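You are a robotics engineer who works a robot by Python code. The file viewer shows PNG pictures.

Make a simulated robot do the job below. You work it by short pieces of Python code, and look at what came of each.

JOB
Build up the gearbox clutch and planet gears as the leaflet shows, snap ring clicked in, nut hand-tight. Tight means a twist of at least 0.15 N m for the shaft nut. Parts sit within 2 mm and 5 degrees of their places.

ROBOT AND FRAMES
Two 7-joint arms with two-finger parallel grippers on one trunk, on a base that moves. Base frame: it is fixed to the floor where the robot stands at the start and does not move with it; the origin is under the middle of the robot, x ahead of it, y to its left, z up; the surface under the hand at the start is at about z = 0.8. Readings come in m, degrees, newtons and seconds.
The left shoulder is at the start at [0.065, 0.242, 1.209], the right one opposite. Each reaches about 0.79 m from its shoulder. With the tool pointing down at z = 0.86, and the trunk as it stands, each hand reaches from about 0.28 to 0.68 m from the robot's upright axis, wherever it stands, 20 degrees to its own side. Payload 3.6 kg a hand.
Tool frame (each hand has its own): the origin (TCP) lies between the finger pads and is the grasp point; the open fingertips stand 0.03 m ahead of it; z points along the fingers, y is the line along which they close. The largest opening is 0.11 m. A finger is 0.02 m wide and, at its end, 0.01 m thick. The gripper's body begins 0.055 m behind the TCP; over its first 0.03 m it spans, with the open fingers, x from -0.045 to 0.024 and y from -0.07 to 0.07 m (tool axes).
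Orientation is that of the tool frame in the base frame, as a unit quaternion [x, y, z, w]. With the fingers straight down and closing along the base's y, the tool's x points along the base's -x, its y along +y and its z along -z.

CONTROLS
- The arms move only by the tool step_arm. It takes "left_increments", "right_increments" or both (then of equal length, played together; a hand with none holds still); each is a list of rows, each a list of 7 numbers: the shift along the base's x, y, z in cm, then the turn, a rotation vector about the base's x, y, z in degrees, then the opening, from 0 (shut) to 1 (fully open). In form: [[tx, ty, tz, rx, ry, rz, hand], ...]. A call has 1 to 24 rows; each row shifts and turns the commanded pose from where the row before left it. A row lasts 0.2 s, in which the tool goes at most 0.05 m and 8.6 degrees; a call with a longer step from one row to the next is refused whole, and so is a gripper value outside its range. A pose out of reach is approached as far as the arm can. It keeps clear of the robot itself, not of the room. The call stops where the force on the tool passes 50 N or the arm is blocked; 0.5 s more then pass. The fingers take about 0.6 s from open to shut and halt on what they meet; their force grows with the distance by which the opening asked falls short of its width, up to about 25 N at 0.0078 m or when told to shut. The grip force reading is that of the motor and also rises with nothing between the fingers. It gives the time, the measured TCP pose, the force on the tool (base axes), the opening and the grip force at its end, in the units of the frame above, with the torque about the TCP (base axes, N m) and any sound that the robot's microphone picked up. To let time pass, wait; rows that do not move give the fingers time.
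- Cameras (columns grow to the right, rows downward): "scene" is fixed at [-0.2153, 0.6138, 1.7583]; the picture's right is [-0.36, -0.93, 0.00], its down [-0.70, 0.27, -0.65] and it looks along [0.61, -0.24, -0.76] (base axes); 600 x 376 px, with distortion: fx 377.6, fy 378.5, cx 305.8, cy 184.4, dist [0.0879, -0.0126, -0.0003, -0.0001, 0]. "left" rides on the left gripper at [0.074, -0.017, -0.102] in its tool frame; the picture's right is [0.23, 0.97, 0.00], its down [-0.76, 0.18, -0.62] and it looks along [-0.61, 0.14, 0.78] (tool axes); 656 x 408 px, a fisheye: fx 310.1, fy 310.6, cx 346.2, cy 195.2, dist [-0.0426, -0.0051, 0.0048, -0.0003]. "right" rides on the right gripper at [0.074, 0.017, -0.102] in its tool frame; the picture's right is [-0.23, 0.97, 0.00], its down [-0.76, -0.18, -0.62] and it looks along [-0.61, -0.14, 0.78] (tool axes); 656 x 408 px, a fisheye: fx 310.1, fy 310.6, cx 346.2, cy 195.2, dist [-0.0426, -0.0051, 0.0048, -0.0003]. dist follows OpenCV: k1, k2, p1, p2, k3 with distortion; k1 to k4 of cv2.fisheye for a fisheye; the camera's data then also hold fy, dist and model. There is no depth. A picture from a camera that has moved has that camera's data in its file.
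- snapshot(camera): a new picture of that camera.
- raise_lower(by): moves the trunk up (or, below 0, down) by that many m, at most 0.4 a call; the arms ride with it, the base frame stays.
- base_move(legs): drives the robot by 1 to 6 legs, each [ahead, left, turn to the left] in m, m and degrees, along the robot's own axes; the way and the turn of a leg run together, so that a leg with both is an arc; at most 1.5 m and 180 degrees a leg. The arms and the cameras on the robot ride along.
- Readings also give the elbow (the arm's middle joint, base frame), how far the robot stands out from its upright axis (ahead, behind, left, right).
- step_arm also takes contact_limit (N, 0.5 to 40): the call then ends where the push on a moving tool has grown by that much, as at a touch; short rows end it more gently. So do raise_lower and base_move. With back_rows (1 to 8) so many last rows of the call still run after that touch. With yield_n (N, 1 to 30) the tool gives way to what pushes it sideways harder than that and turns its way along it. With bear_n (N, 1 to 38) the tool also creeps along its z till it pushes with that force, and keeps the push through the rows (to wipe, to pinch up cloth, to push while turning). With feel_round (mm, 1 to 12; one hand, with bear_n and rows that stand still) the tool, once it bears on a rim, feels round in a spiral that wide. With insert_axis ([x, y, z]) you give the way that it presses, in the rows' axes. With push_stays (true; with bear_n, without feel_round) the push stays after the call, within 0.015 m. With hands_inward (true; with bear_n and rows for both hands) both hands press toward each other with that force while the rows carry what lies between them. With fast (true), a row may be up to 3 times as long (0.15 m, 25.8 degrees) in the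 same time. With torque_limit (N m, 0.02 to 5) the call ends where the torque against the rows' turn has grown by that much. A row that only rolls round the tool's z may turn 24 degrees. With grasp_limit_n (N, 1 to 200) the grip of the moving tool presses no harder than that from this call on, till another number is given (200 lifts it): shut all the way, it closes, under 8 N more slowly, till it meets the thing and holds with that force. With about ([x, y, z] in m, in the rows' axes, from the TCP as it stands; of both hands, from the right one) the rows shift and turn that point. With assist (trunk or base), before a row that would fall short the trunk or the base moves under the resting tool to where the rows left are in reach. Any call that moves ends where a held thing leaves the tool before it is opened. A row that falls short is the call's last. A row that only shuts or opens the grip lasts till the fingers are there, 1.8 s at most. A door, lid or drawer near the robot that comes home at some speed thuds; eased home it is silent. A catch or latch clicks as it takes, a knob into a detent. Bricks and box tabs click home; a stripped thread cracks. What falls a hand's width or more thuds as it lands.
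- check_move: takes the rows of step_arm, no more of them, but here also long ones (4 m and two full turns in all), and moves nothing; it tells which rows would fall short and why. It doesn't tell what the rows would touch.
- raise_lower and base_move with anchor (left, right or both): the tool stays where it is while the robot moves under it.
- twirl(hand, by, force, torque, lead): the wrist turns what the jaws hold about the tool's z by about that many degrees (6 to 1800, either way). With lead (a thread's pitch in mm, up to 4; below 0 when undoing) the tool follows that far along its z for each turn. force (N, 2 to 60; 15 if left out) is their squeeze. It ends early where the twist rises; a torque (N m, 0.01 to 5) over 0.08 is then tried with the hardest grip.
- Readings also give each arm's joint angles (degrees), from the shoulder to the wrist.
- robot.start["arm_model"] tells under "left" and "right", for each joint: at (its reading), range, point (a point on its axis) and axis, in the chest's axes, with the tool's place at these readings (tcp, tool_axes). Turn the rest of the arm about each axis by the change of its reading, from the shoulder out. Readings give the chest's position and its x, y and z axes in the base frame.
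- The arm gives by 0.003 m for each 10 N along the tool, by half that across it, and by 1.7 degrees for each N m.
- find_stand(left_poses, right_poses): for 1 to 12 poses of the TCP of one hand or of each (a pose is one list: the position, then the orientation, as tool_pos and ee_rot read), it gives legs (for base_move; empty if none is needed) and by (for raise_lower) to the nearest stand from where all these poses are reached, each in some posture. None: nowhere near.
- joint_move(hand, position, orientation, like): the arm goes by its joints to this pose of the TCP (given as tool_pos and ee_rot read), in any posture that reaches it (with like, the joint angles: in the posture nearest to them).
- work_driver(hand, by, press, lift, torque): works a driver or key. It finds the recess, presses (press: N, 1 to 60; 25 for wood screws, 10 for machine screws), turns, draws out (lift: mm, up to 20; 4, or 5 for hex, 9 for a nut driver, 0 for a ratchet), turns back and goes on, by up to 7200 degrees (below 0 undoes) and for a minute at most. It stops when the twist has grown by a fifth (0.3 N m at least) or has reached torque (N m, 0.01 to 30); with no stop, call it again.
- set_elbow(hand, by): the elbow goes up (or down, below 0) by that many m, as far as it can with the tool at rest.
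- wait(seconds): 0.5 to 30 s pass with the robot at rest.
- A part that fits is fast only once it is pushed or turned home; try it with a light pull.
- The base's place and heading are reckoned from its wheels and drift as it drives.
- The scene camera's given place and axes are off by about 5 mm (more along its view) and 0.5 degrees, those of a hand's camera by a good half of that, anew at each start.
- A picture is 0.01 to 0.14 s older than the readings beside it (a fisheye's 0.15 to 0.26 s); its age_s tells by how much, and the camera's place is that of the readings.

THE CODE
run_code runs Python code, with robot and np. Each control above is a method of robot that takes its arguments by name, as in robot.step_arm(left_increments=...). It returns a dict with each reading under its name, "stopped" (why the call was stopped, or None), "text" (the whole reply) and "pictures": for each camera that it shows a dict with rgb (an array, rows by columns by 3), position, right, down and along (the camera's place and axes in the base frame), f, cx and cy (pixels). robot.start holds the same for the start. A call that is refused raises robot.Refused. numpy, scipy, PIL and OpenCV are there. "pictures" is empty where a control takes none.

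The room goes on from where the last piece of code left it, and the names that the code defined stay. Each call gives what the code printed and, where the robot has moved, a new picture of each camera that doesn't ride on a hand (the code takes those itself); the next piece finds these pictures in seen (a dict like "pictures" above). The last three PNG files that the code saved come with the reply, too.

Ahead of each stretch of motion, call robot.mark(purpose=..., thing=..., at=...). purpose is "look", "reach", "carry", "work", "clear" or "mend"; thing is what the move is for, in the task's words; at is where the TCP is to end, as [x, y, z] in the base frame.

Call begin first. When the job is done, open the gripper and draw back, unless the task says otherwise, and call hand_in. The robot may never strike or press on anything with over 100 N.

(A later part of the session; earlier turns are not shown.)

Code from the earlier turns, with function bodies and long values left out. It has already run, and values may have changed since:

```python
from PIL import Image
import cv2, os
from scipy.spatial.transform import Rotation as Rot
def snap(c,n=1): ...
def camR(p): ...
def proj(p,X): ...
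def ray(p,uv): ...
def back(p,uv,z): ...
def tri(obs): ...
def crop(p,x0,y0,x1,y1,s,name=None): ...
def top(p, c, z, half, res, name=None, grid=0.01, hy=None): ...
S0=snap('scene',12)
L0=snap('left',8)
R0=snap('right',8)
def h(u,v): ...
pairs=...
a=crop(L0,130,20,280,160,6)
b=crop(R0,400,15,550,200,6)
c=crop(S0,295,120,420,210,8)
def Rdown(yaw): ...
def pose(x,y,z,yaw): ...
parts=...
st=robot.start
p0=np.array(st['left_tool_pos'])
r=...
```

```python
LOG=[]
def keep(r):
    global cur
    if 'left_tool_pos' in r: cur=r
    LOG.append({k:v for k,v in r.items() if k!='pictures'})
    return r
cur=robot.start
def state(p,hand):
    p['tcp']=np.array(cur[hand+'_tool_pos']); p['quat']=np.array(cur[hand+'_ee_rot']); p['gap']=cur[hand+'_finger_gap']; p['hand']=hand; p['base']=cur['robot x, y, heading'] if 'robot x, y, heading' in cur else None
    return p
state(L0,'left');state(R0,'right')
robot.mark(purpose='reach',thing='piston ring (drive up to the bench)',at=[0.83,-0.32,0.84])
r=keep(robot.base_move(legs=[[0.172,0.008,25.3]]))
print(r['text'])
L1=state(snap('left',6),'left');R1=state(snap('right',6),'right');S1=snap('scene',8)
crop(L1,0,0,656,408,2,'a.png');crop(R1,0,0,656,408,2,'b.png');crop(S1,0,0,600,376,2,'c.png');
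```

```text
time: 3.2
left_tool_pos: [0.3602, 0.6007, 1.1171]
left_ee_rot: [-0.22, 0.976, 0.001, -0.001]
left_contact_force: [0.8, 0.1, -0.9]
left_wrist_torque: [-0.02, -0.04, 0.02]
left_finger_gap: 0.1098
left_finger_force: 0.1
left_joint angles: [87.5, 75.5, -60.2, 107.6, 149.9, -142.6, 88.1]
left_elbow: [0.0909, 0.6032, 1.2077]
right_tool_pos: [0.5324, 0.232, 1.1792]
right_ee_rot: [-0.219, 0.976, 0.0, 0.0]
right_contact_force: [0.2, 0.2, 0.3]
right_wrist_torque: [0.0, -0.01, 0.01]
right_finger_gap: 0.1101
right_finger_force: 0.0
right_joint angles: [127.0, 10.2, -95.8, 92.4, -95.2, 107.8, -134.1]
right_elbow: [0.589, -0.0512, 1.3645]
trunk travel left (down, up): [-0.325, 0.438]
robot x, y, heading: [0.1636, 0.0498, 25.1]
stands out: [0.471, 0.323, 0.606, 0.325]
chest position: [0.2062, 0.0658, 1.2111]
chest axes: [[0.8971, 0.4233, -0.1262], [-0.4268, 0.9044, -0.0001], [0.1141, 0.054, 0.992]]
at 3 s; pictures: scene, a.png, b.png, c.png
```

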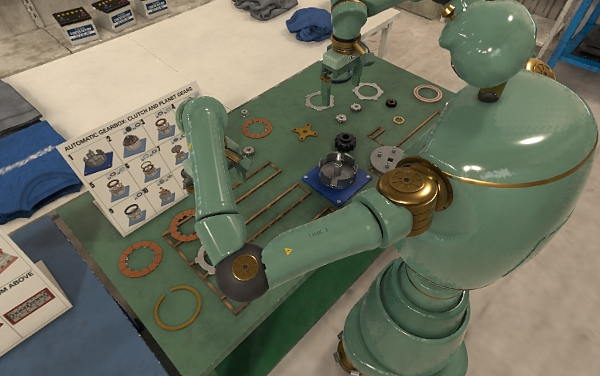

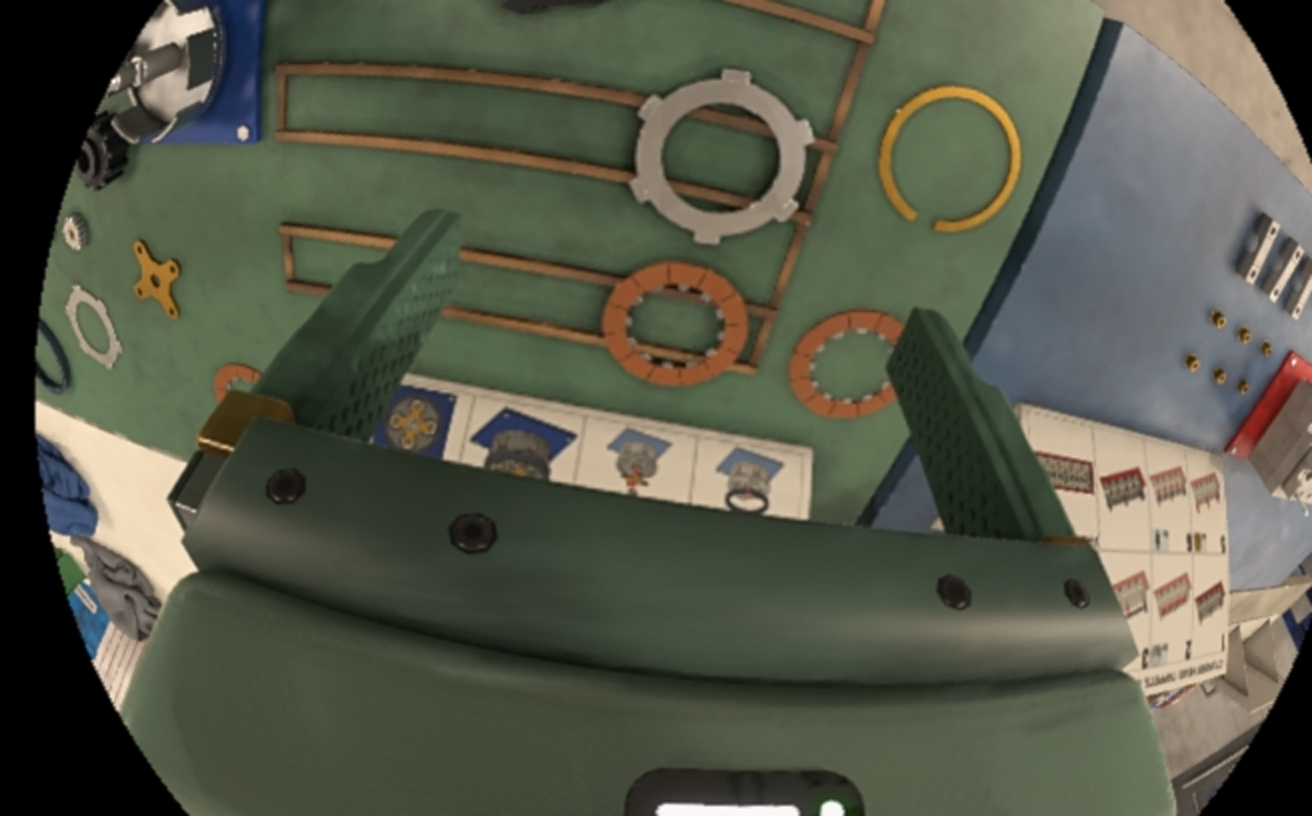

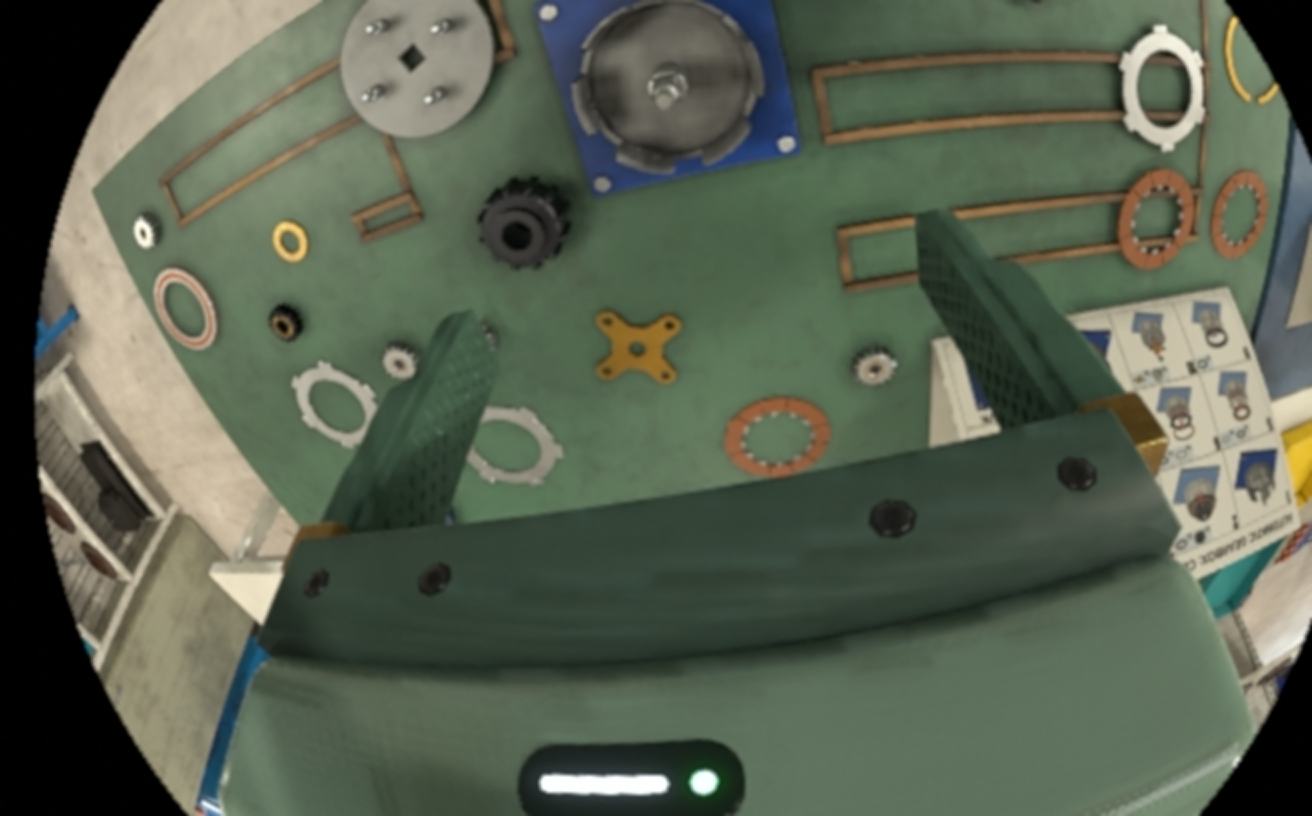

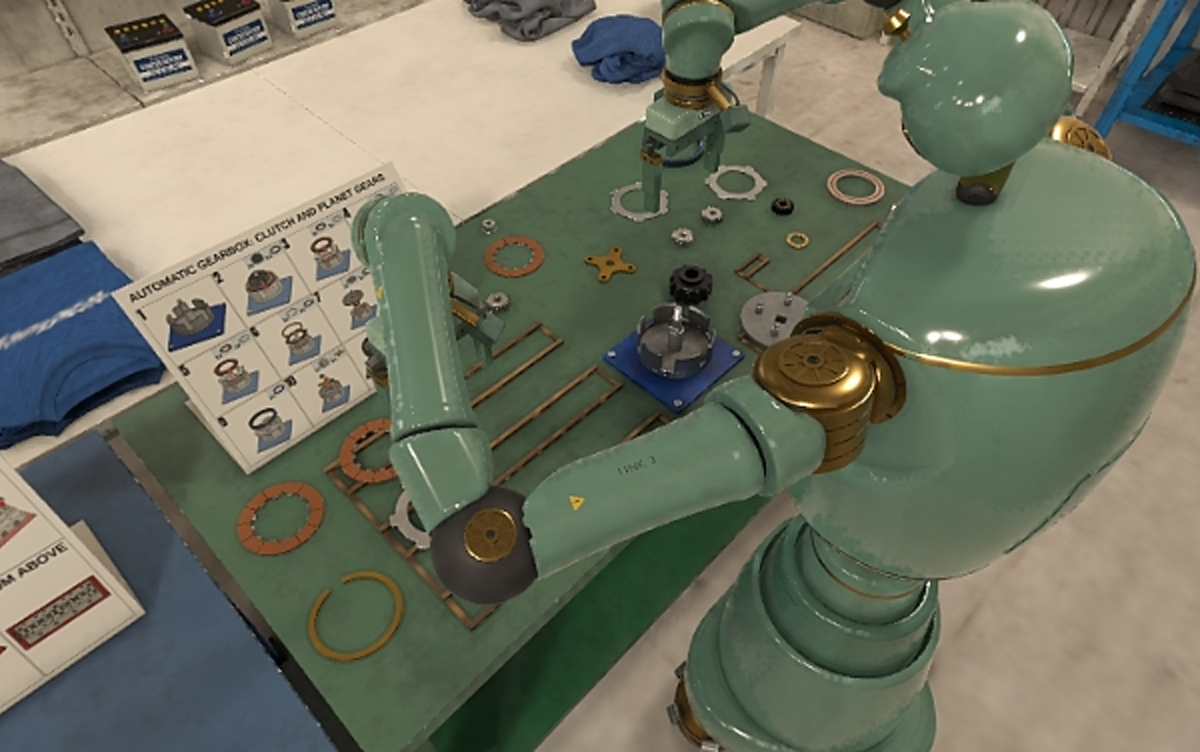

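```python
TH=np.radians(25.3)
eu=np.array([np.cos(TH),np.sin(TH),0]); ev=np.array([-np.sin(TH),np.cos(TH),0]); ez=np.array([0,0,1.])
def uvz(X): X=np.asarray(X); return np.array([X@eu,X@ev,X@ez]).T
def xyz(u,v,z): return u*eu+v*ev+z*ez
X,e=tri([(R1,h(1302,524)),(S1,h(112,291))]);print(uvz(X),e)
X,e=tri([(R1,h(1228,288)),(S1,h(247,474)),(L1,h(812,448))]);print(uvz(X),e)
top(R1,(0.53,0.214),0.865,0.1,0.0002,'a.png',0.02)
top(R1,(0.665,0.12),0.83,0.06,0.0002,'b.png',0.02)
top(L1,(0.38,0.72),0.81,0.22,0.0004,'c.png',0.02)
```

```text
[1.00446401 0.56114835 1.07986441] [np.float64(0.007920112008486071), np.float64(0.00792011200848554)]
[0.86184152 0.5651168  0.82093207] [np.float64(0.0024632710463024067), np.float64(0.007075956820073723), np.float64(0.005206225764474526)]
at 3 s; pictures: a.png, b.png, c.png
```

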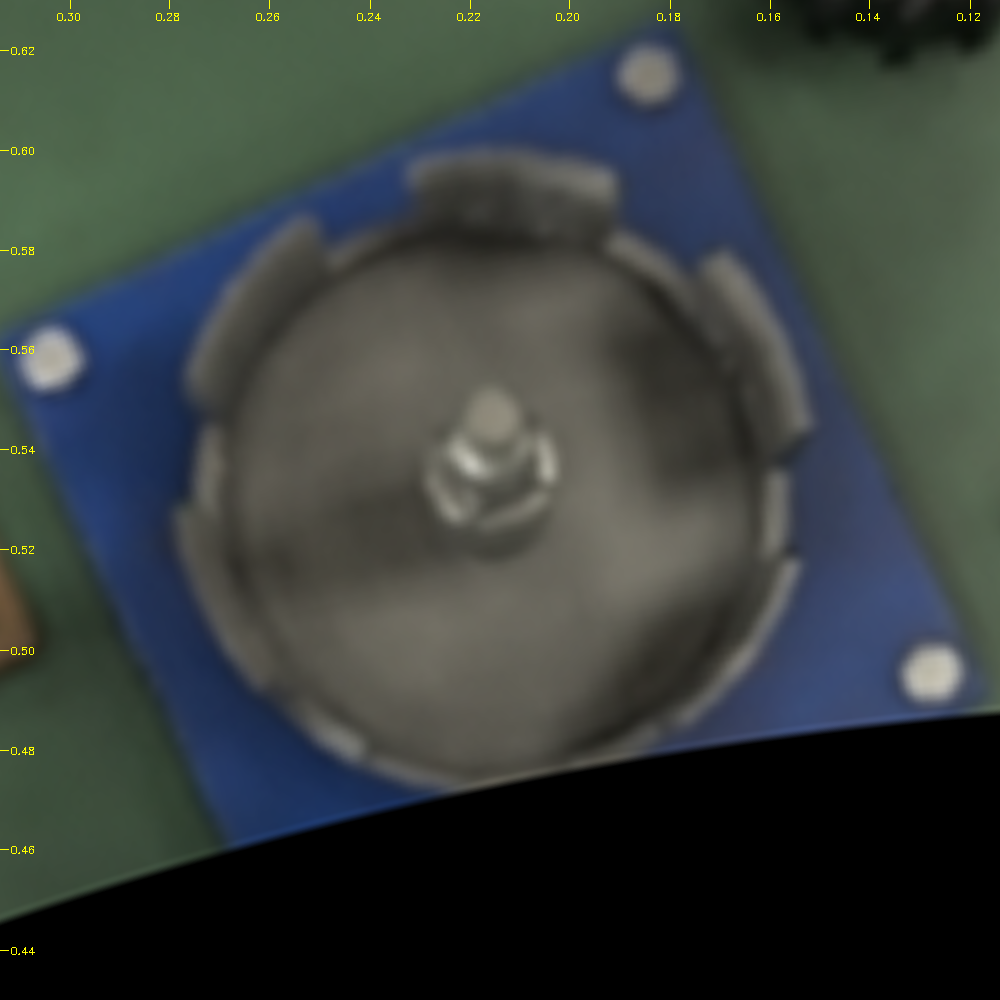

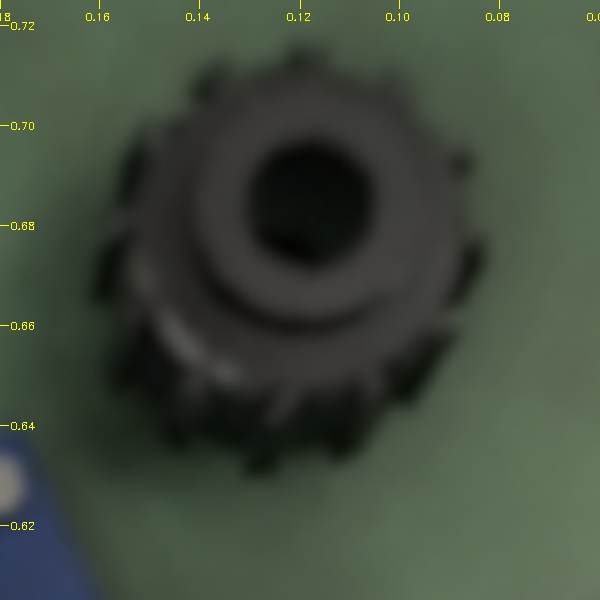

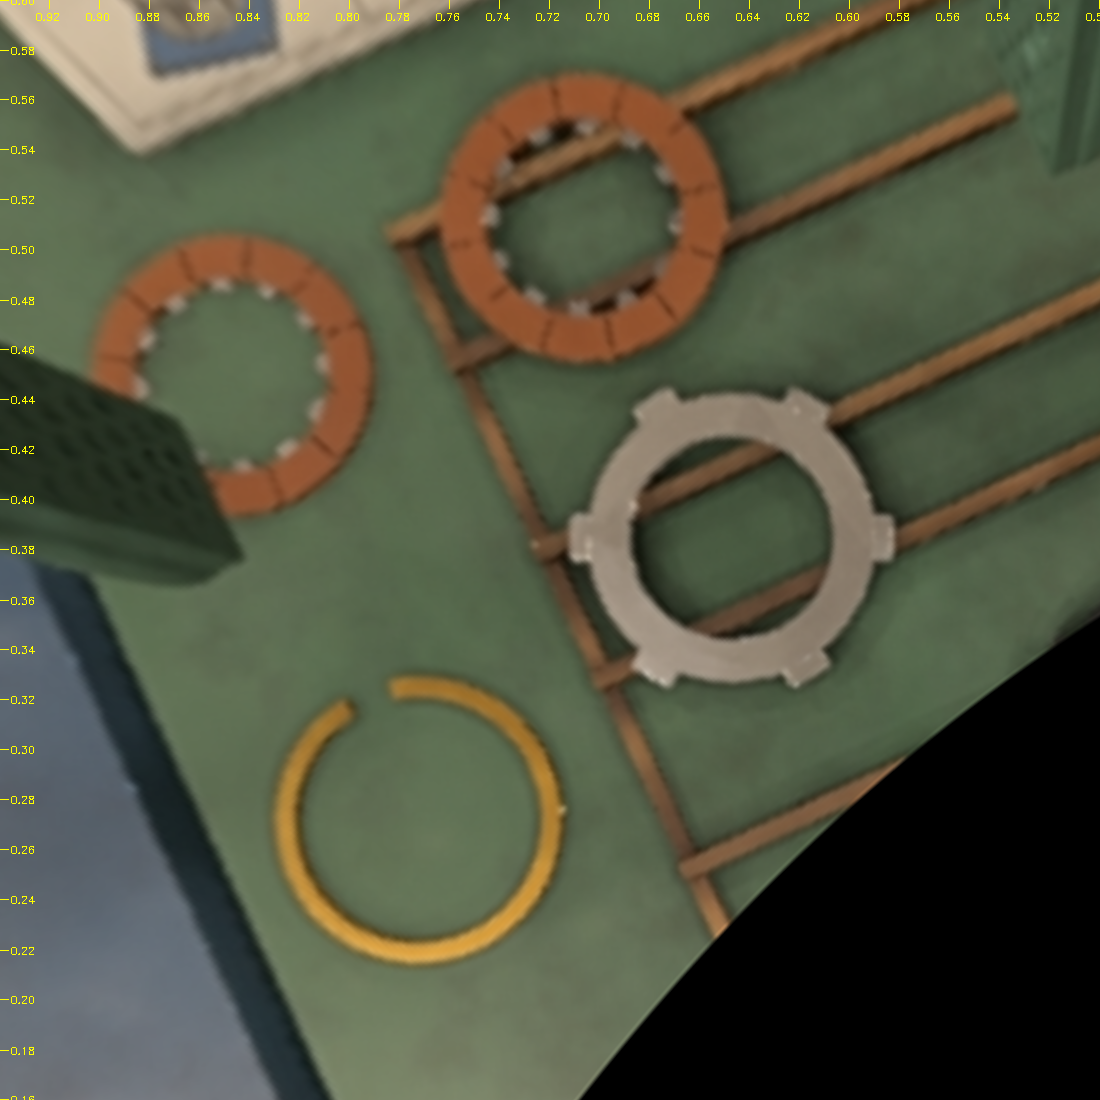

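```python
from scipy.spatial.transform import Slerp
def RT(yaw,pitch=0,roll=0):
    # yaw in table frame; pitch>0: fingers lean toward the yawed forward direction; roll>0: fingers lean to the yawed left
    return Rot.from_euler('z',np.degrees(TH)+yaw,degrees=True)*Rot.from_euler('y',-pitch,degrees=True)*Rot.from_euler('x',roll,degrees=True)*Rot.from_quat([0,1,0,0])
def now(hand): return np.array(cur[hand+'_tool_pos'],float),Rot.from_quat(cur[hand+'_ee_rot'])
OPEN={'left':1.0,'right':1.0}
def path(hand,wps,n=None,vmax=0.04,wmax=7.5,blend=True,start=None):
    p,R=start or now(hand); W=[(p,R,OPEN[hand])]
    for w in wps:
        W.append((np.array(w[0],float) if w[0] is not None else W[-1][0], w[1] if w[1] is not None else W[-1][1], w[2] if len(w)>2 and w[2] is not None else W[-1][2]))
    c=[max(np.linalg.norm(b[0]-a[0])/vmax,np.degrees((b[1]*a[1].inv()).magnitude())/wmax,1e-3) for a,b in zip(W[:-1],W[1:])]
    s=np.r_[0,np.cumsum(c)]
    need=int(np.ceil(s[-1]+ (1 if s[-1]>2 else 0)))
    if n=='need': return need
    n=max(n or 0,need)
    w=np.ones(n)
    if n>=4: w[0]=w[-1]=0.5
    t=np.r_[0,np.cumsum(w)]/w.sum()*s[-1]; t[-1]=s[-1]
    Pp=np.stack([np.interp(t,s,[x[0][i] for x in W]) for i in range(3)],-1)
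    Rs=Slerp(s,Rot.concatenate([x[1] for x in W]))(np.clip(t,0,s[-1])); O=np.interp(t,s,[x[2] for x in W])
    return [list(map(float,np.r_[(Pp[i+1]-Pp[i])*100,np.degrees((Rs[i+1]*Rs[i].inv()).as_rotvec()),np.clip(O[i+1],0,1)])) for i in range(n)]
def brief(r,hands=('left','right')):
    s=f"t={r['time']} stopped={r['stopped']}"
    for hd in hands:
        if hd+'_tool_pos' not in r: continue
        R=Rot.from_quat(r[hd+'_ee_rot']); M=R.as_matrix(); yaw=np.degrees(np.arctan2(-M[:,1]@eu,M[:,1]@ev))
        s+=f"\n {hd}: uvz={uvz(r[hd+'_tool_pos']).round(4)} yaw={yaw:.1f} zax={uvz(M[:,2]).round(3)} F={r[hd+'_contact_force']} T={r[hd+'_wrist_torque']} gap={r[hd+'_finger_gap']} gf={r[hd+'_finger_force']} q={r[hd+'_joint angles']} elb={uvz(r[hd+'_elbow']).round(3)}"
    known=('time','left_','right_','trunk travel','robot x','stands out','chest')
    ex=[l for l in r['text'].split('\n') if not l.startswith(known)]
    print(s,*ex,sep='\n')
def go(left=None,right=None,n=None,check=True,dry=False,vmax=0.04,wmax=7.5,hold=0,quiet=False,**kw):
    H={k:v for k,v in (('left',left),('right',right)) if v}
    N=max([path(k,v,'need',vmax,wmax) for k,v in H.items()]+[n or 0])
    rows={k:path(k,v,N,vmax,wmax) for k,v in H.items()}
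    for k in rows: rows[k]+= [[0,0,0,0,0,0,rows[k][-1][6]]]*hold
    N+=hold
    if check or dry:
        if N<=24: ck={k+'_increments':v for k,v in rows.items()}
        else:
            ck={}
            for k,v in rows.items():
                o=[]
                for i in range(0,N,2):
                    g=v[i:i+2]; R=Rot.identity()
                    for x in g: R=Rot.from_rotvec(np.radians(x[3:6]))*R
                    o.append(list(np.sum([x[:3] for x in g],0))+list(np.degrees(R.as_rotvec()))+[g[-1][6]])
                ck[k+'_increments']=o
        t=robot.check_move(**ck)['text']
        if dry: print(N,t); return t
        if 'every row is in reach' not in t: raise RuntimeError('NOT MOVED: '+t)
    for i in range(0,N,24):
        r=keep(robot.step_arm(**{k+'_increments':v[i:i+24] for k,v in rows.items()},**kw))
        for k,v in rows.items(): OPEN[k]=v[min(i+23,N-1)][6]
        if r['stopped']: break
    if not quiet: brief(r,list(H))
    return r
def shot(hand,n=4): return state(snap(hand,n),hand)
brief(cur)
robot.mark(purpose='look',thing='leaflet and drum',at=list(xyz(0.79,0.375,1.04)))
r=go(left=[(xyz(0.79,0.375,1.04),RT(0,46))],right=[(xyz(0.555,-0.06,1.0),RT(0))])
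L2=shot('left',8);R2=shot('right',8)
crop(L2,0,0,656,408,2,'a.png');crop(R2,0,0,656,408,2,'b.png');
```

```text
t=3.2 stopped=None
 left: uvz=[0.5824 0.3891 1.1171] yaw=0.1 zax=[-0.002  0.002 -1.   ] F=[0.8, 0.1, -0.9] T=[-0.02, -0.04, 0.02] gap=0.1098 gf=0.1 q=[87.5, 75.5, -60.2, 107.6, 149.9, -142.6, 88.1] elb=[0.34  0.506 1.208]
 right: uvz=[ 0.5805 -0.0178  1.1792] yaw=-0.0 zax=[ 0.  0. -1.] F=[0.2, 0.2, 0.3] T=[0.0, -0.01, 0.01] gap=0.1101 gf=0.0 q=[127.0, 10.2, -95.8, 92.4, -95.2, 107.8, -134.1] elb=[ 0.511 -0.298  1.364]
t=5.4 stopped=None
 left: uvz=[0.7901 0.3746 1.0401] yaw=-0.2 zax=[ 0.718 -0.    -0.696] F=[-0.2, 0.5, 0.2] T=[0.0, -0.01, -0.01] gap=0.1098 gf=0.0 q=[57.8, 58.8, -41.7, 94.3, 71.8, -73.3, 47.5] elb=[0.387 0.467 1.112]
 right: uvz=[ 0.5559 -0.0591  1.0005] yaw=-0.0 zax=[ 0.  0. -1.] F=[-0.2, 0.1, 1.0] T=[0.0, 0.05, 0.03] gap=0.1101 gf=0.1 q=[109.1, 17.6, -105.9, 112.1, -109.9, 88.7, -114.0] elb=[ 0.538 -0.338  1.265]
left joints allow a turn about the tool's z of: [220.0, -130.0]
right joints allow a turn about the tool's z of: [320.0, -60.0]
at 5 s; pictures: scene, a.png, b.png
```

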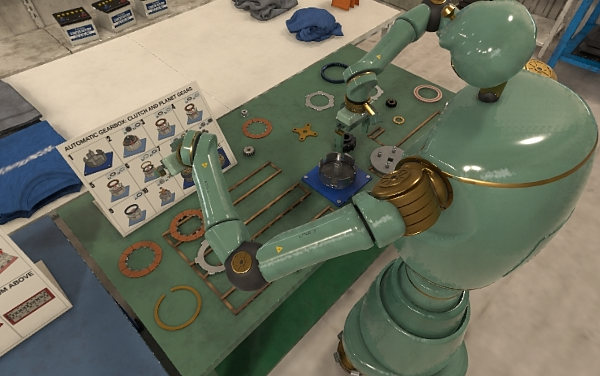

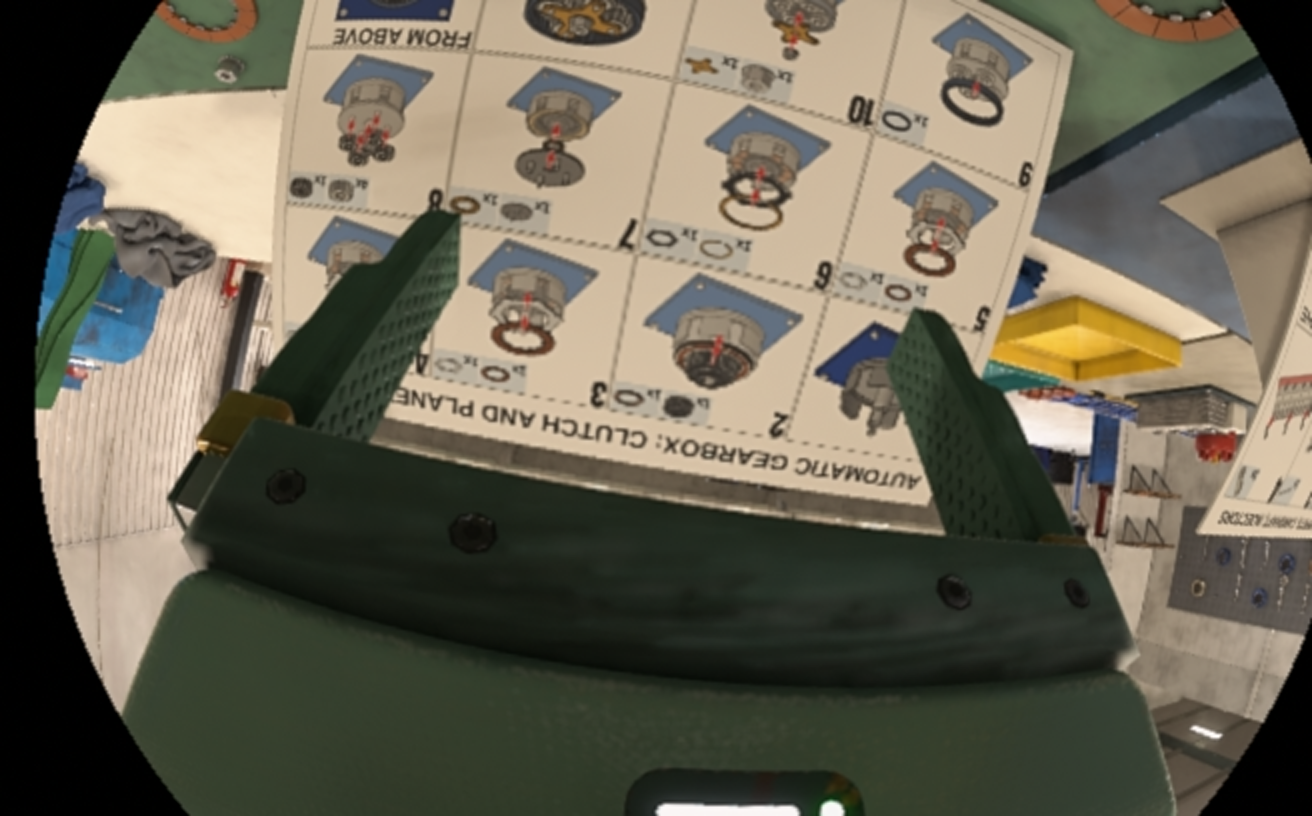

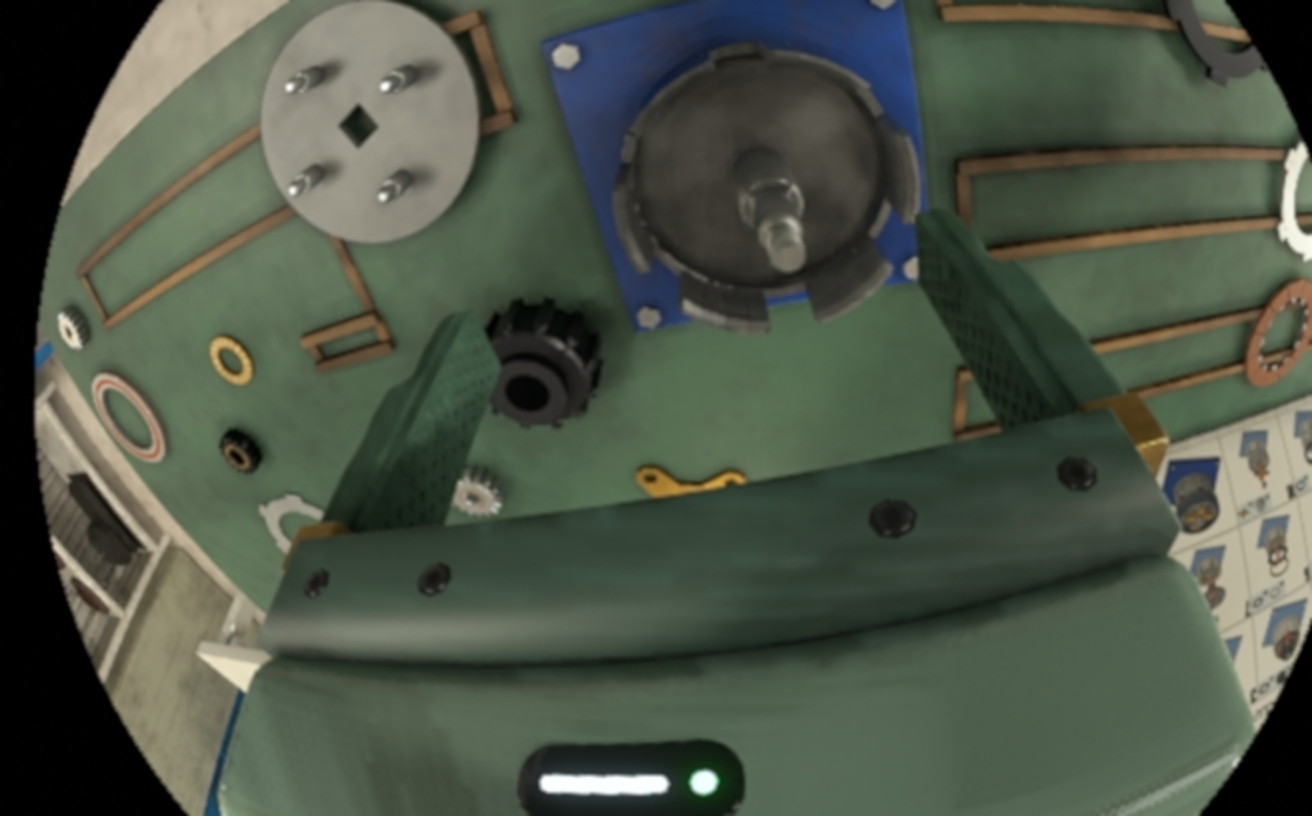

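```python
def planeview(p,O,a,b,W,Hh,res,name=None):
    nx=int(W/res);ny=int(Hh/res)
    A,B=np.meshgrid((np.arange(nx)+.5)*res,(np.arange(ny)+.5)*res)
    X=O+A[...,None]*a+B[...,None]*b
    uv=proj(p,X).astype(np.float32)
    im=cv2.remap(p.get('rgbf',p['rgb']).astype(np.float32),uv[...,0],uv[...,1],cv2.INTER_LANCZOS4)
    im=np.clip(im*1.25,0,255).astype(np.uint8)
    if name: Image.fromarray(im).save(name)
    return im
O=xyz(1.02,0.575,1.08); b=xyz(0.87,0.575,0.81)-O; b/=np.linalg.norm(b)
planeview(L2,O,-ev,b,0.45,0.32,0.0003,'a.png')
planeview(L2,O-ev*0.1+b*0.02,-ev,b,0.23,0.20,0.00016,'b.png')
planeview(L2,O-ev*0.22+b*0.11,-ev,b,0.23,0.17,0.00016,'c.png');
```

```text
at 5 s; pictures: a.png, b.png, c.png
```

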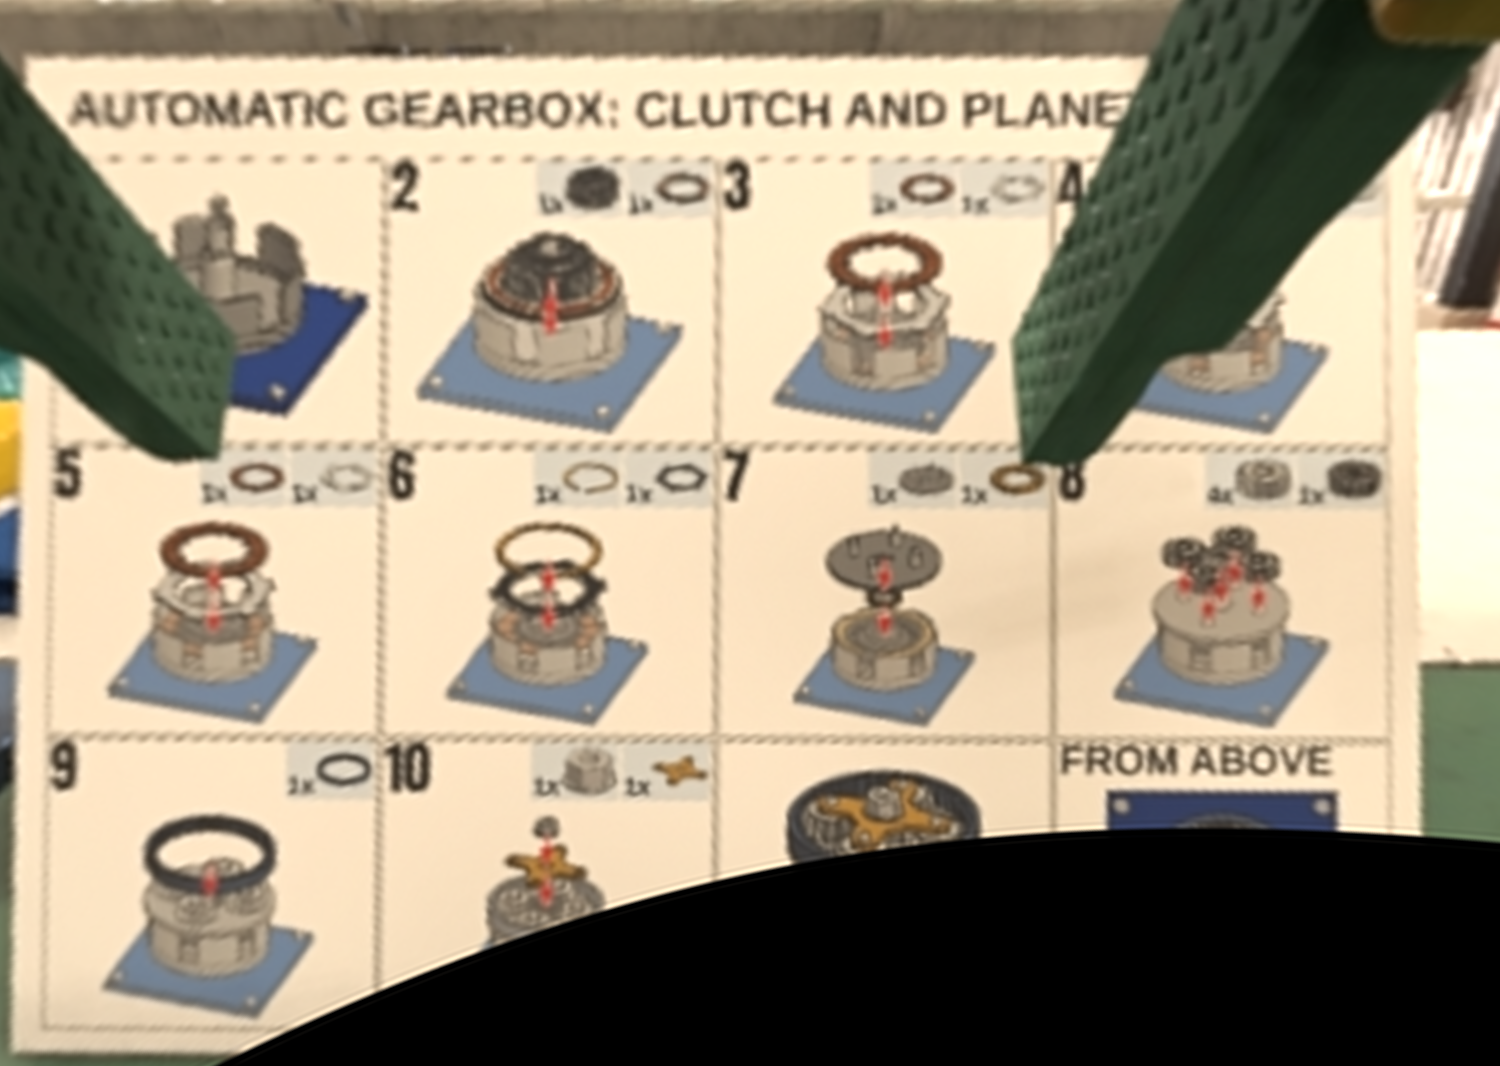

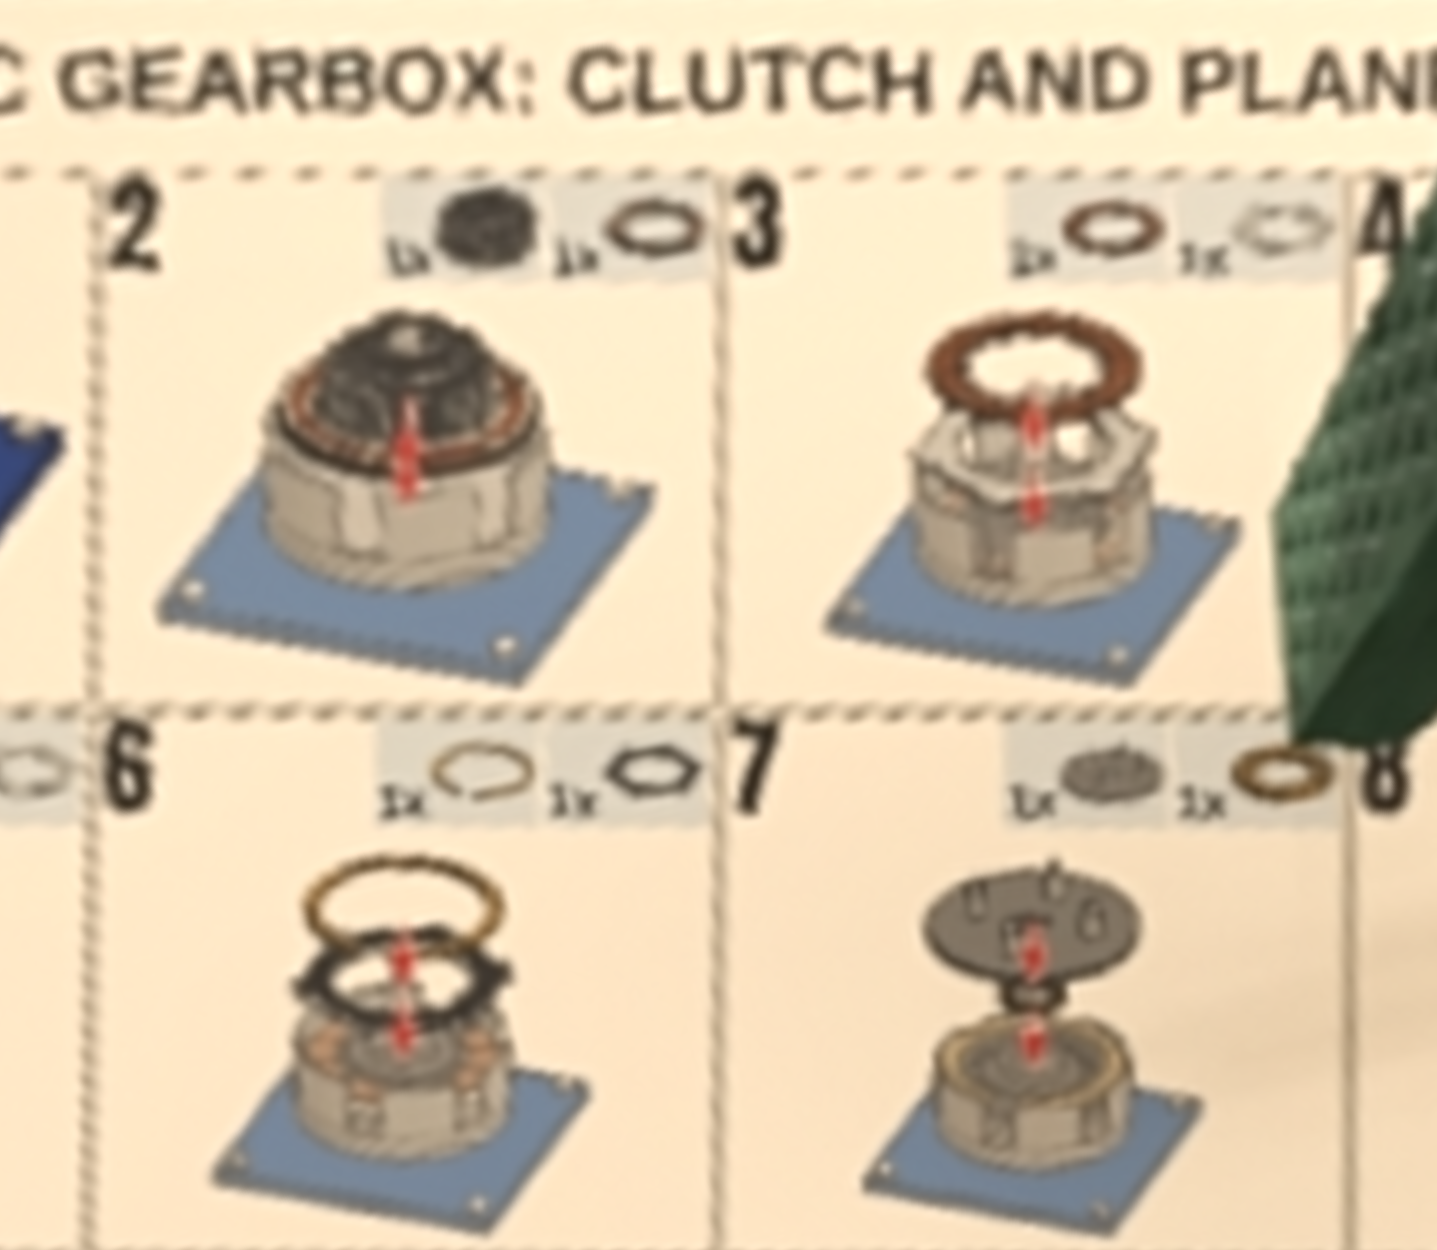

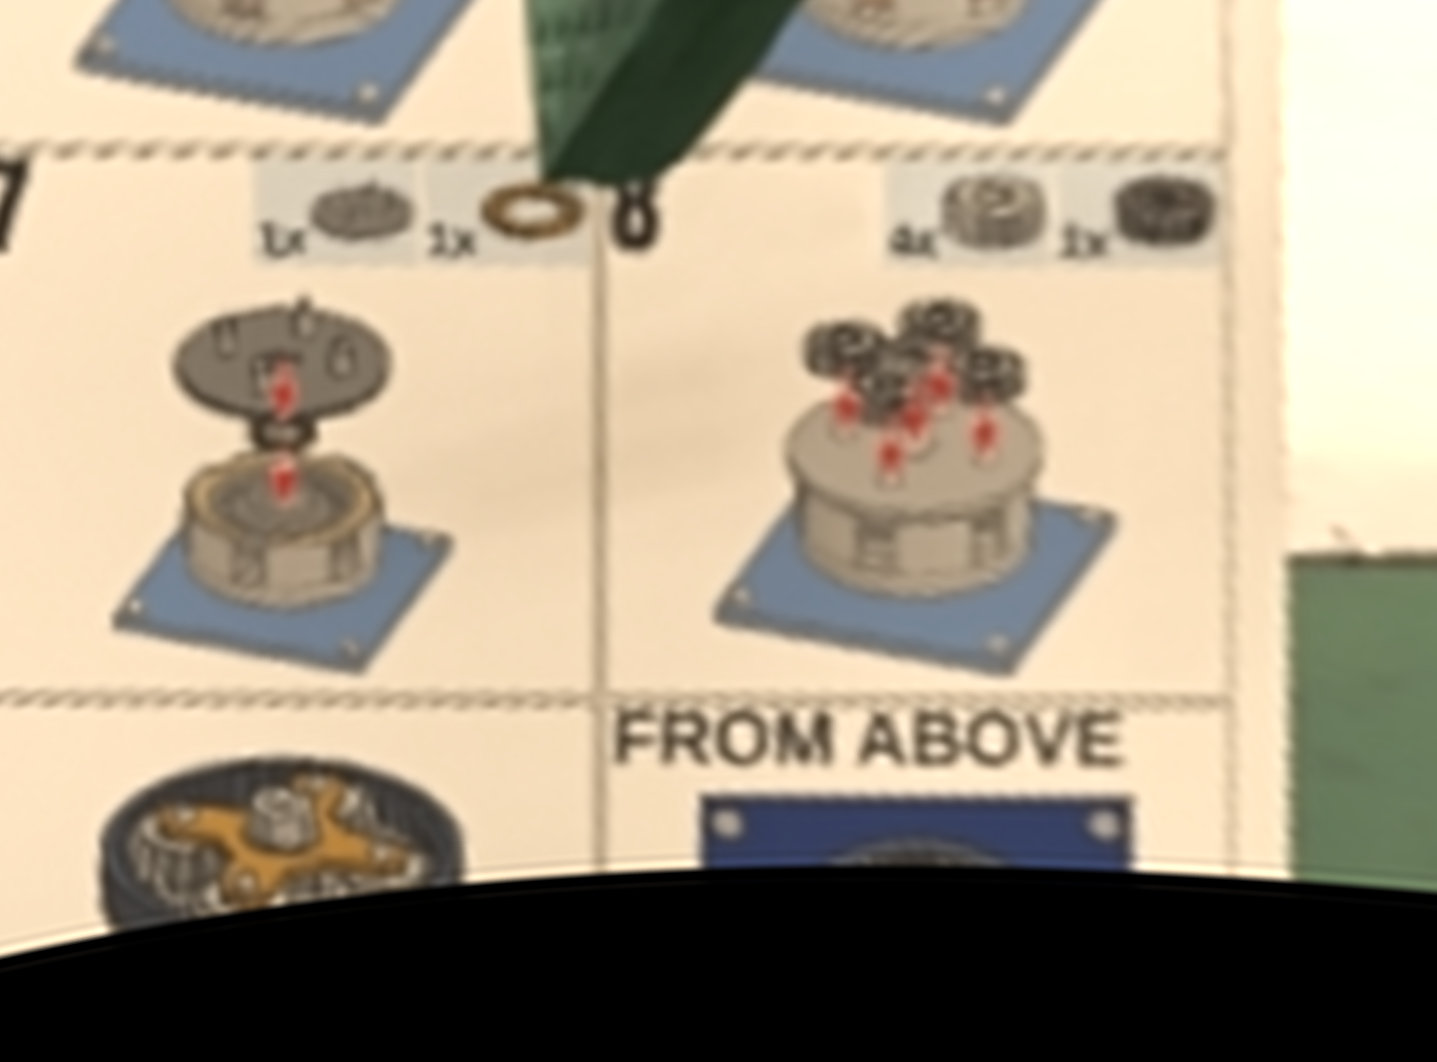

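```python
def toolT(p): return p['tcp'],Rot.from_quat(p['quat'])
MOUNT={}
for hd,ps in (('left',[L0,L1,L2]),('right',[R0,R1,R2])):
    cs=[];Rs=[]
    for p in ps:
        t,R=toolT(p); cs.append(R.inv().apply(p['position']-t)); Rs.append(R.inv()*Rot.from_matrix(camR(p).T))
        print(hd,cs[-1].round(4),Rs[-1].as_matrix().T.round(4).tolist())
def ov(p,curves,box,s,name=None,col=(255,0,0),pts=False,gain=1.0):
    x0,y0,x1,y1=box; a=crop(p,x0,y0,x1,y1,s); a=np.clip(a.astype(np.float32)*gain,0,255).astype(np.uint8).copy()
    for C in curves:
        q=(proj(p,np.asarray(C))-[x0,y0]+0.5)*s-0.5
        q=np.round(q*16).astype(np.int32).reshape(-1,2)
        if pts or len(q)==1:
            for k in q: cv2.circle(a,tuple(map(int,k)),20,col,-1,cv2.LINE_AA,4)
        else: cv2.polylines(a,[q],False,col,1,cv2.LINE_AA,4)
    if name: Image.fromarray(a).save(name)
    return a
def fingers(p):
    t,R=toolT(p); g=p['gap']/2; out=[]
    for s in (1,-1):
        out.append(t+R.apply([[0.01,s*g,0],[0.01,s*g,0.03],[-0.01,s*g,0.03],[-0.01,s*g,0]]))
        out.append(t+R.apply([[0.01,s*g,0.03],[0.01,s*(g+.01),0.03],[0.01,s*(g+.01),0]]))
    return out
a=np.hstack([ov(L2,fingers(L2),(170,90,250,190),8,gain=1.3),ov(L2,fingers(L2),(430,140,510,240),8,gain=1.3)]);Image.fromarray(a).save('a.png')
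a=np.hstack([ov(R0,fingers(R0),(180,140,260,240),8,gain=1.5),ov(R2,fingers(R2),(445,90,525,190),8,gain=1.5)]);Image.fromarray(a).save('b.png')
crop(R2,260,0,480,180,6,'c.png');
```

```text
left [ 0.0742 -0.0169 -0.1018] [[0.227, 0.9739, -0.001], [-0.7627, 0.1771, -0.6221], [-0.6056, 0.142, 0.783]]
left [ 0.0753 -0.0152 -0.1015] [[0.2255, 0.9743, 0.0015], [-0.7612, 0.1771, -0.6238], [-0.608, 0.1395, 0.7816]]
left [ 0.0752 -0.0169 -0.1028] [[0.2248, 0.9744, 0.0009], [-0.7631, 0.1767, -0.6217], [-0.606, 0.1391, 0.7832]]
right [ 0.0748  0.017  -0.1014] [[-0.2259, 0.9741, -0.0019], [-0.7609, -0.1777, -0.6241], [-0.6083, -0.1396, 0.7814]]
right [ 0.0727  0.0174 -0.1037] [[-0.2276, 0.9737, -0.0002], [-0.7616, -0.1782, -0.6231], [-0.6068, -0.1417, 0.7822]]
right [ 0.0754  0.0175 -0.1018] [[-0.2265, 0.974, -0.0], [-0.7623, -0.1773, -0.6224], [-0.6063, -0.141, 0.7827]]
at 5 s; pictures: a.png, b.png, c.png
```

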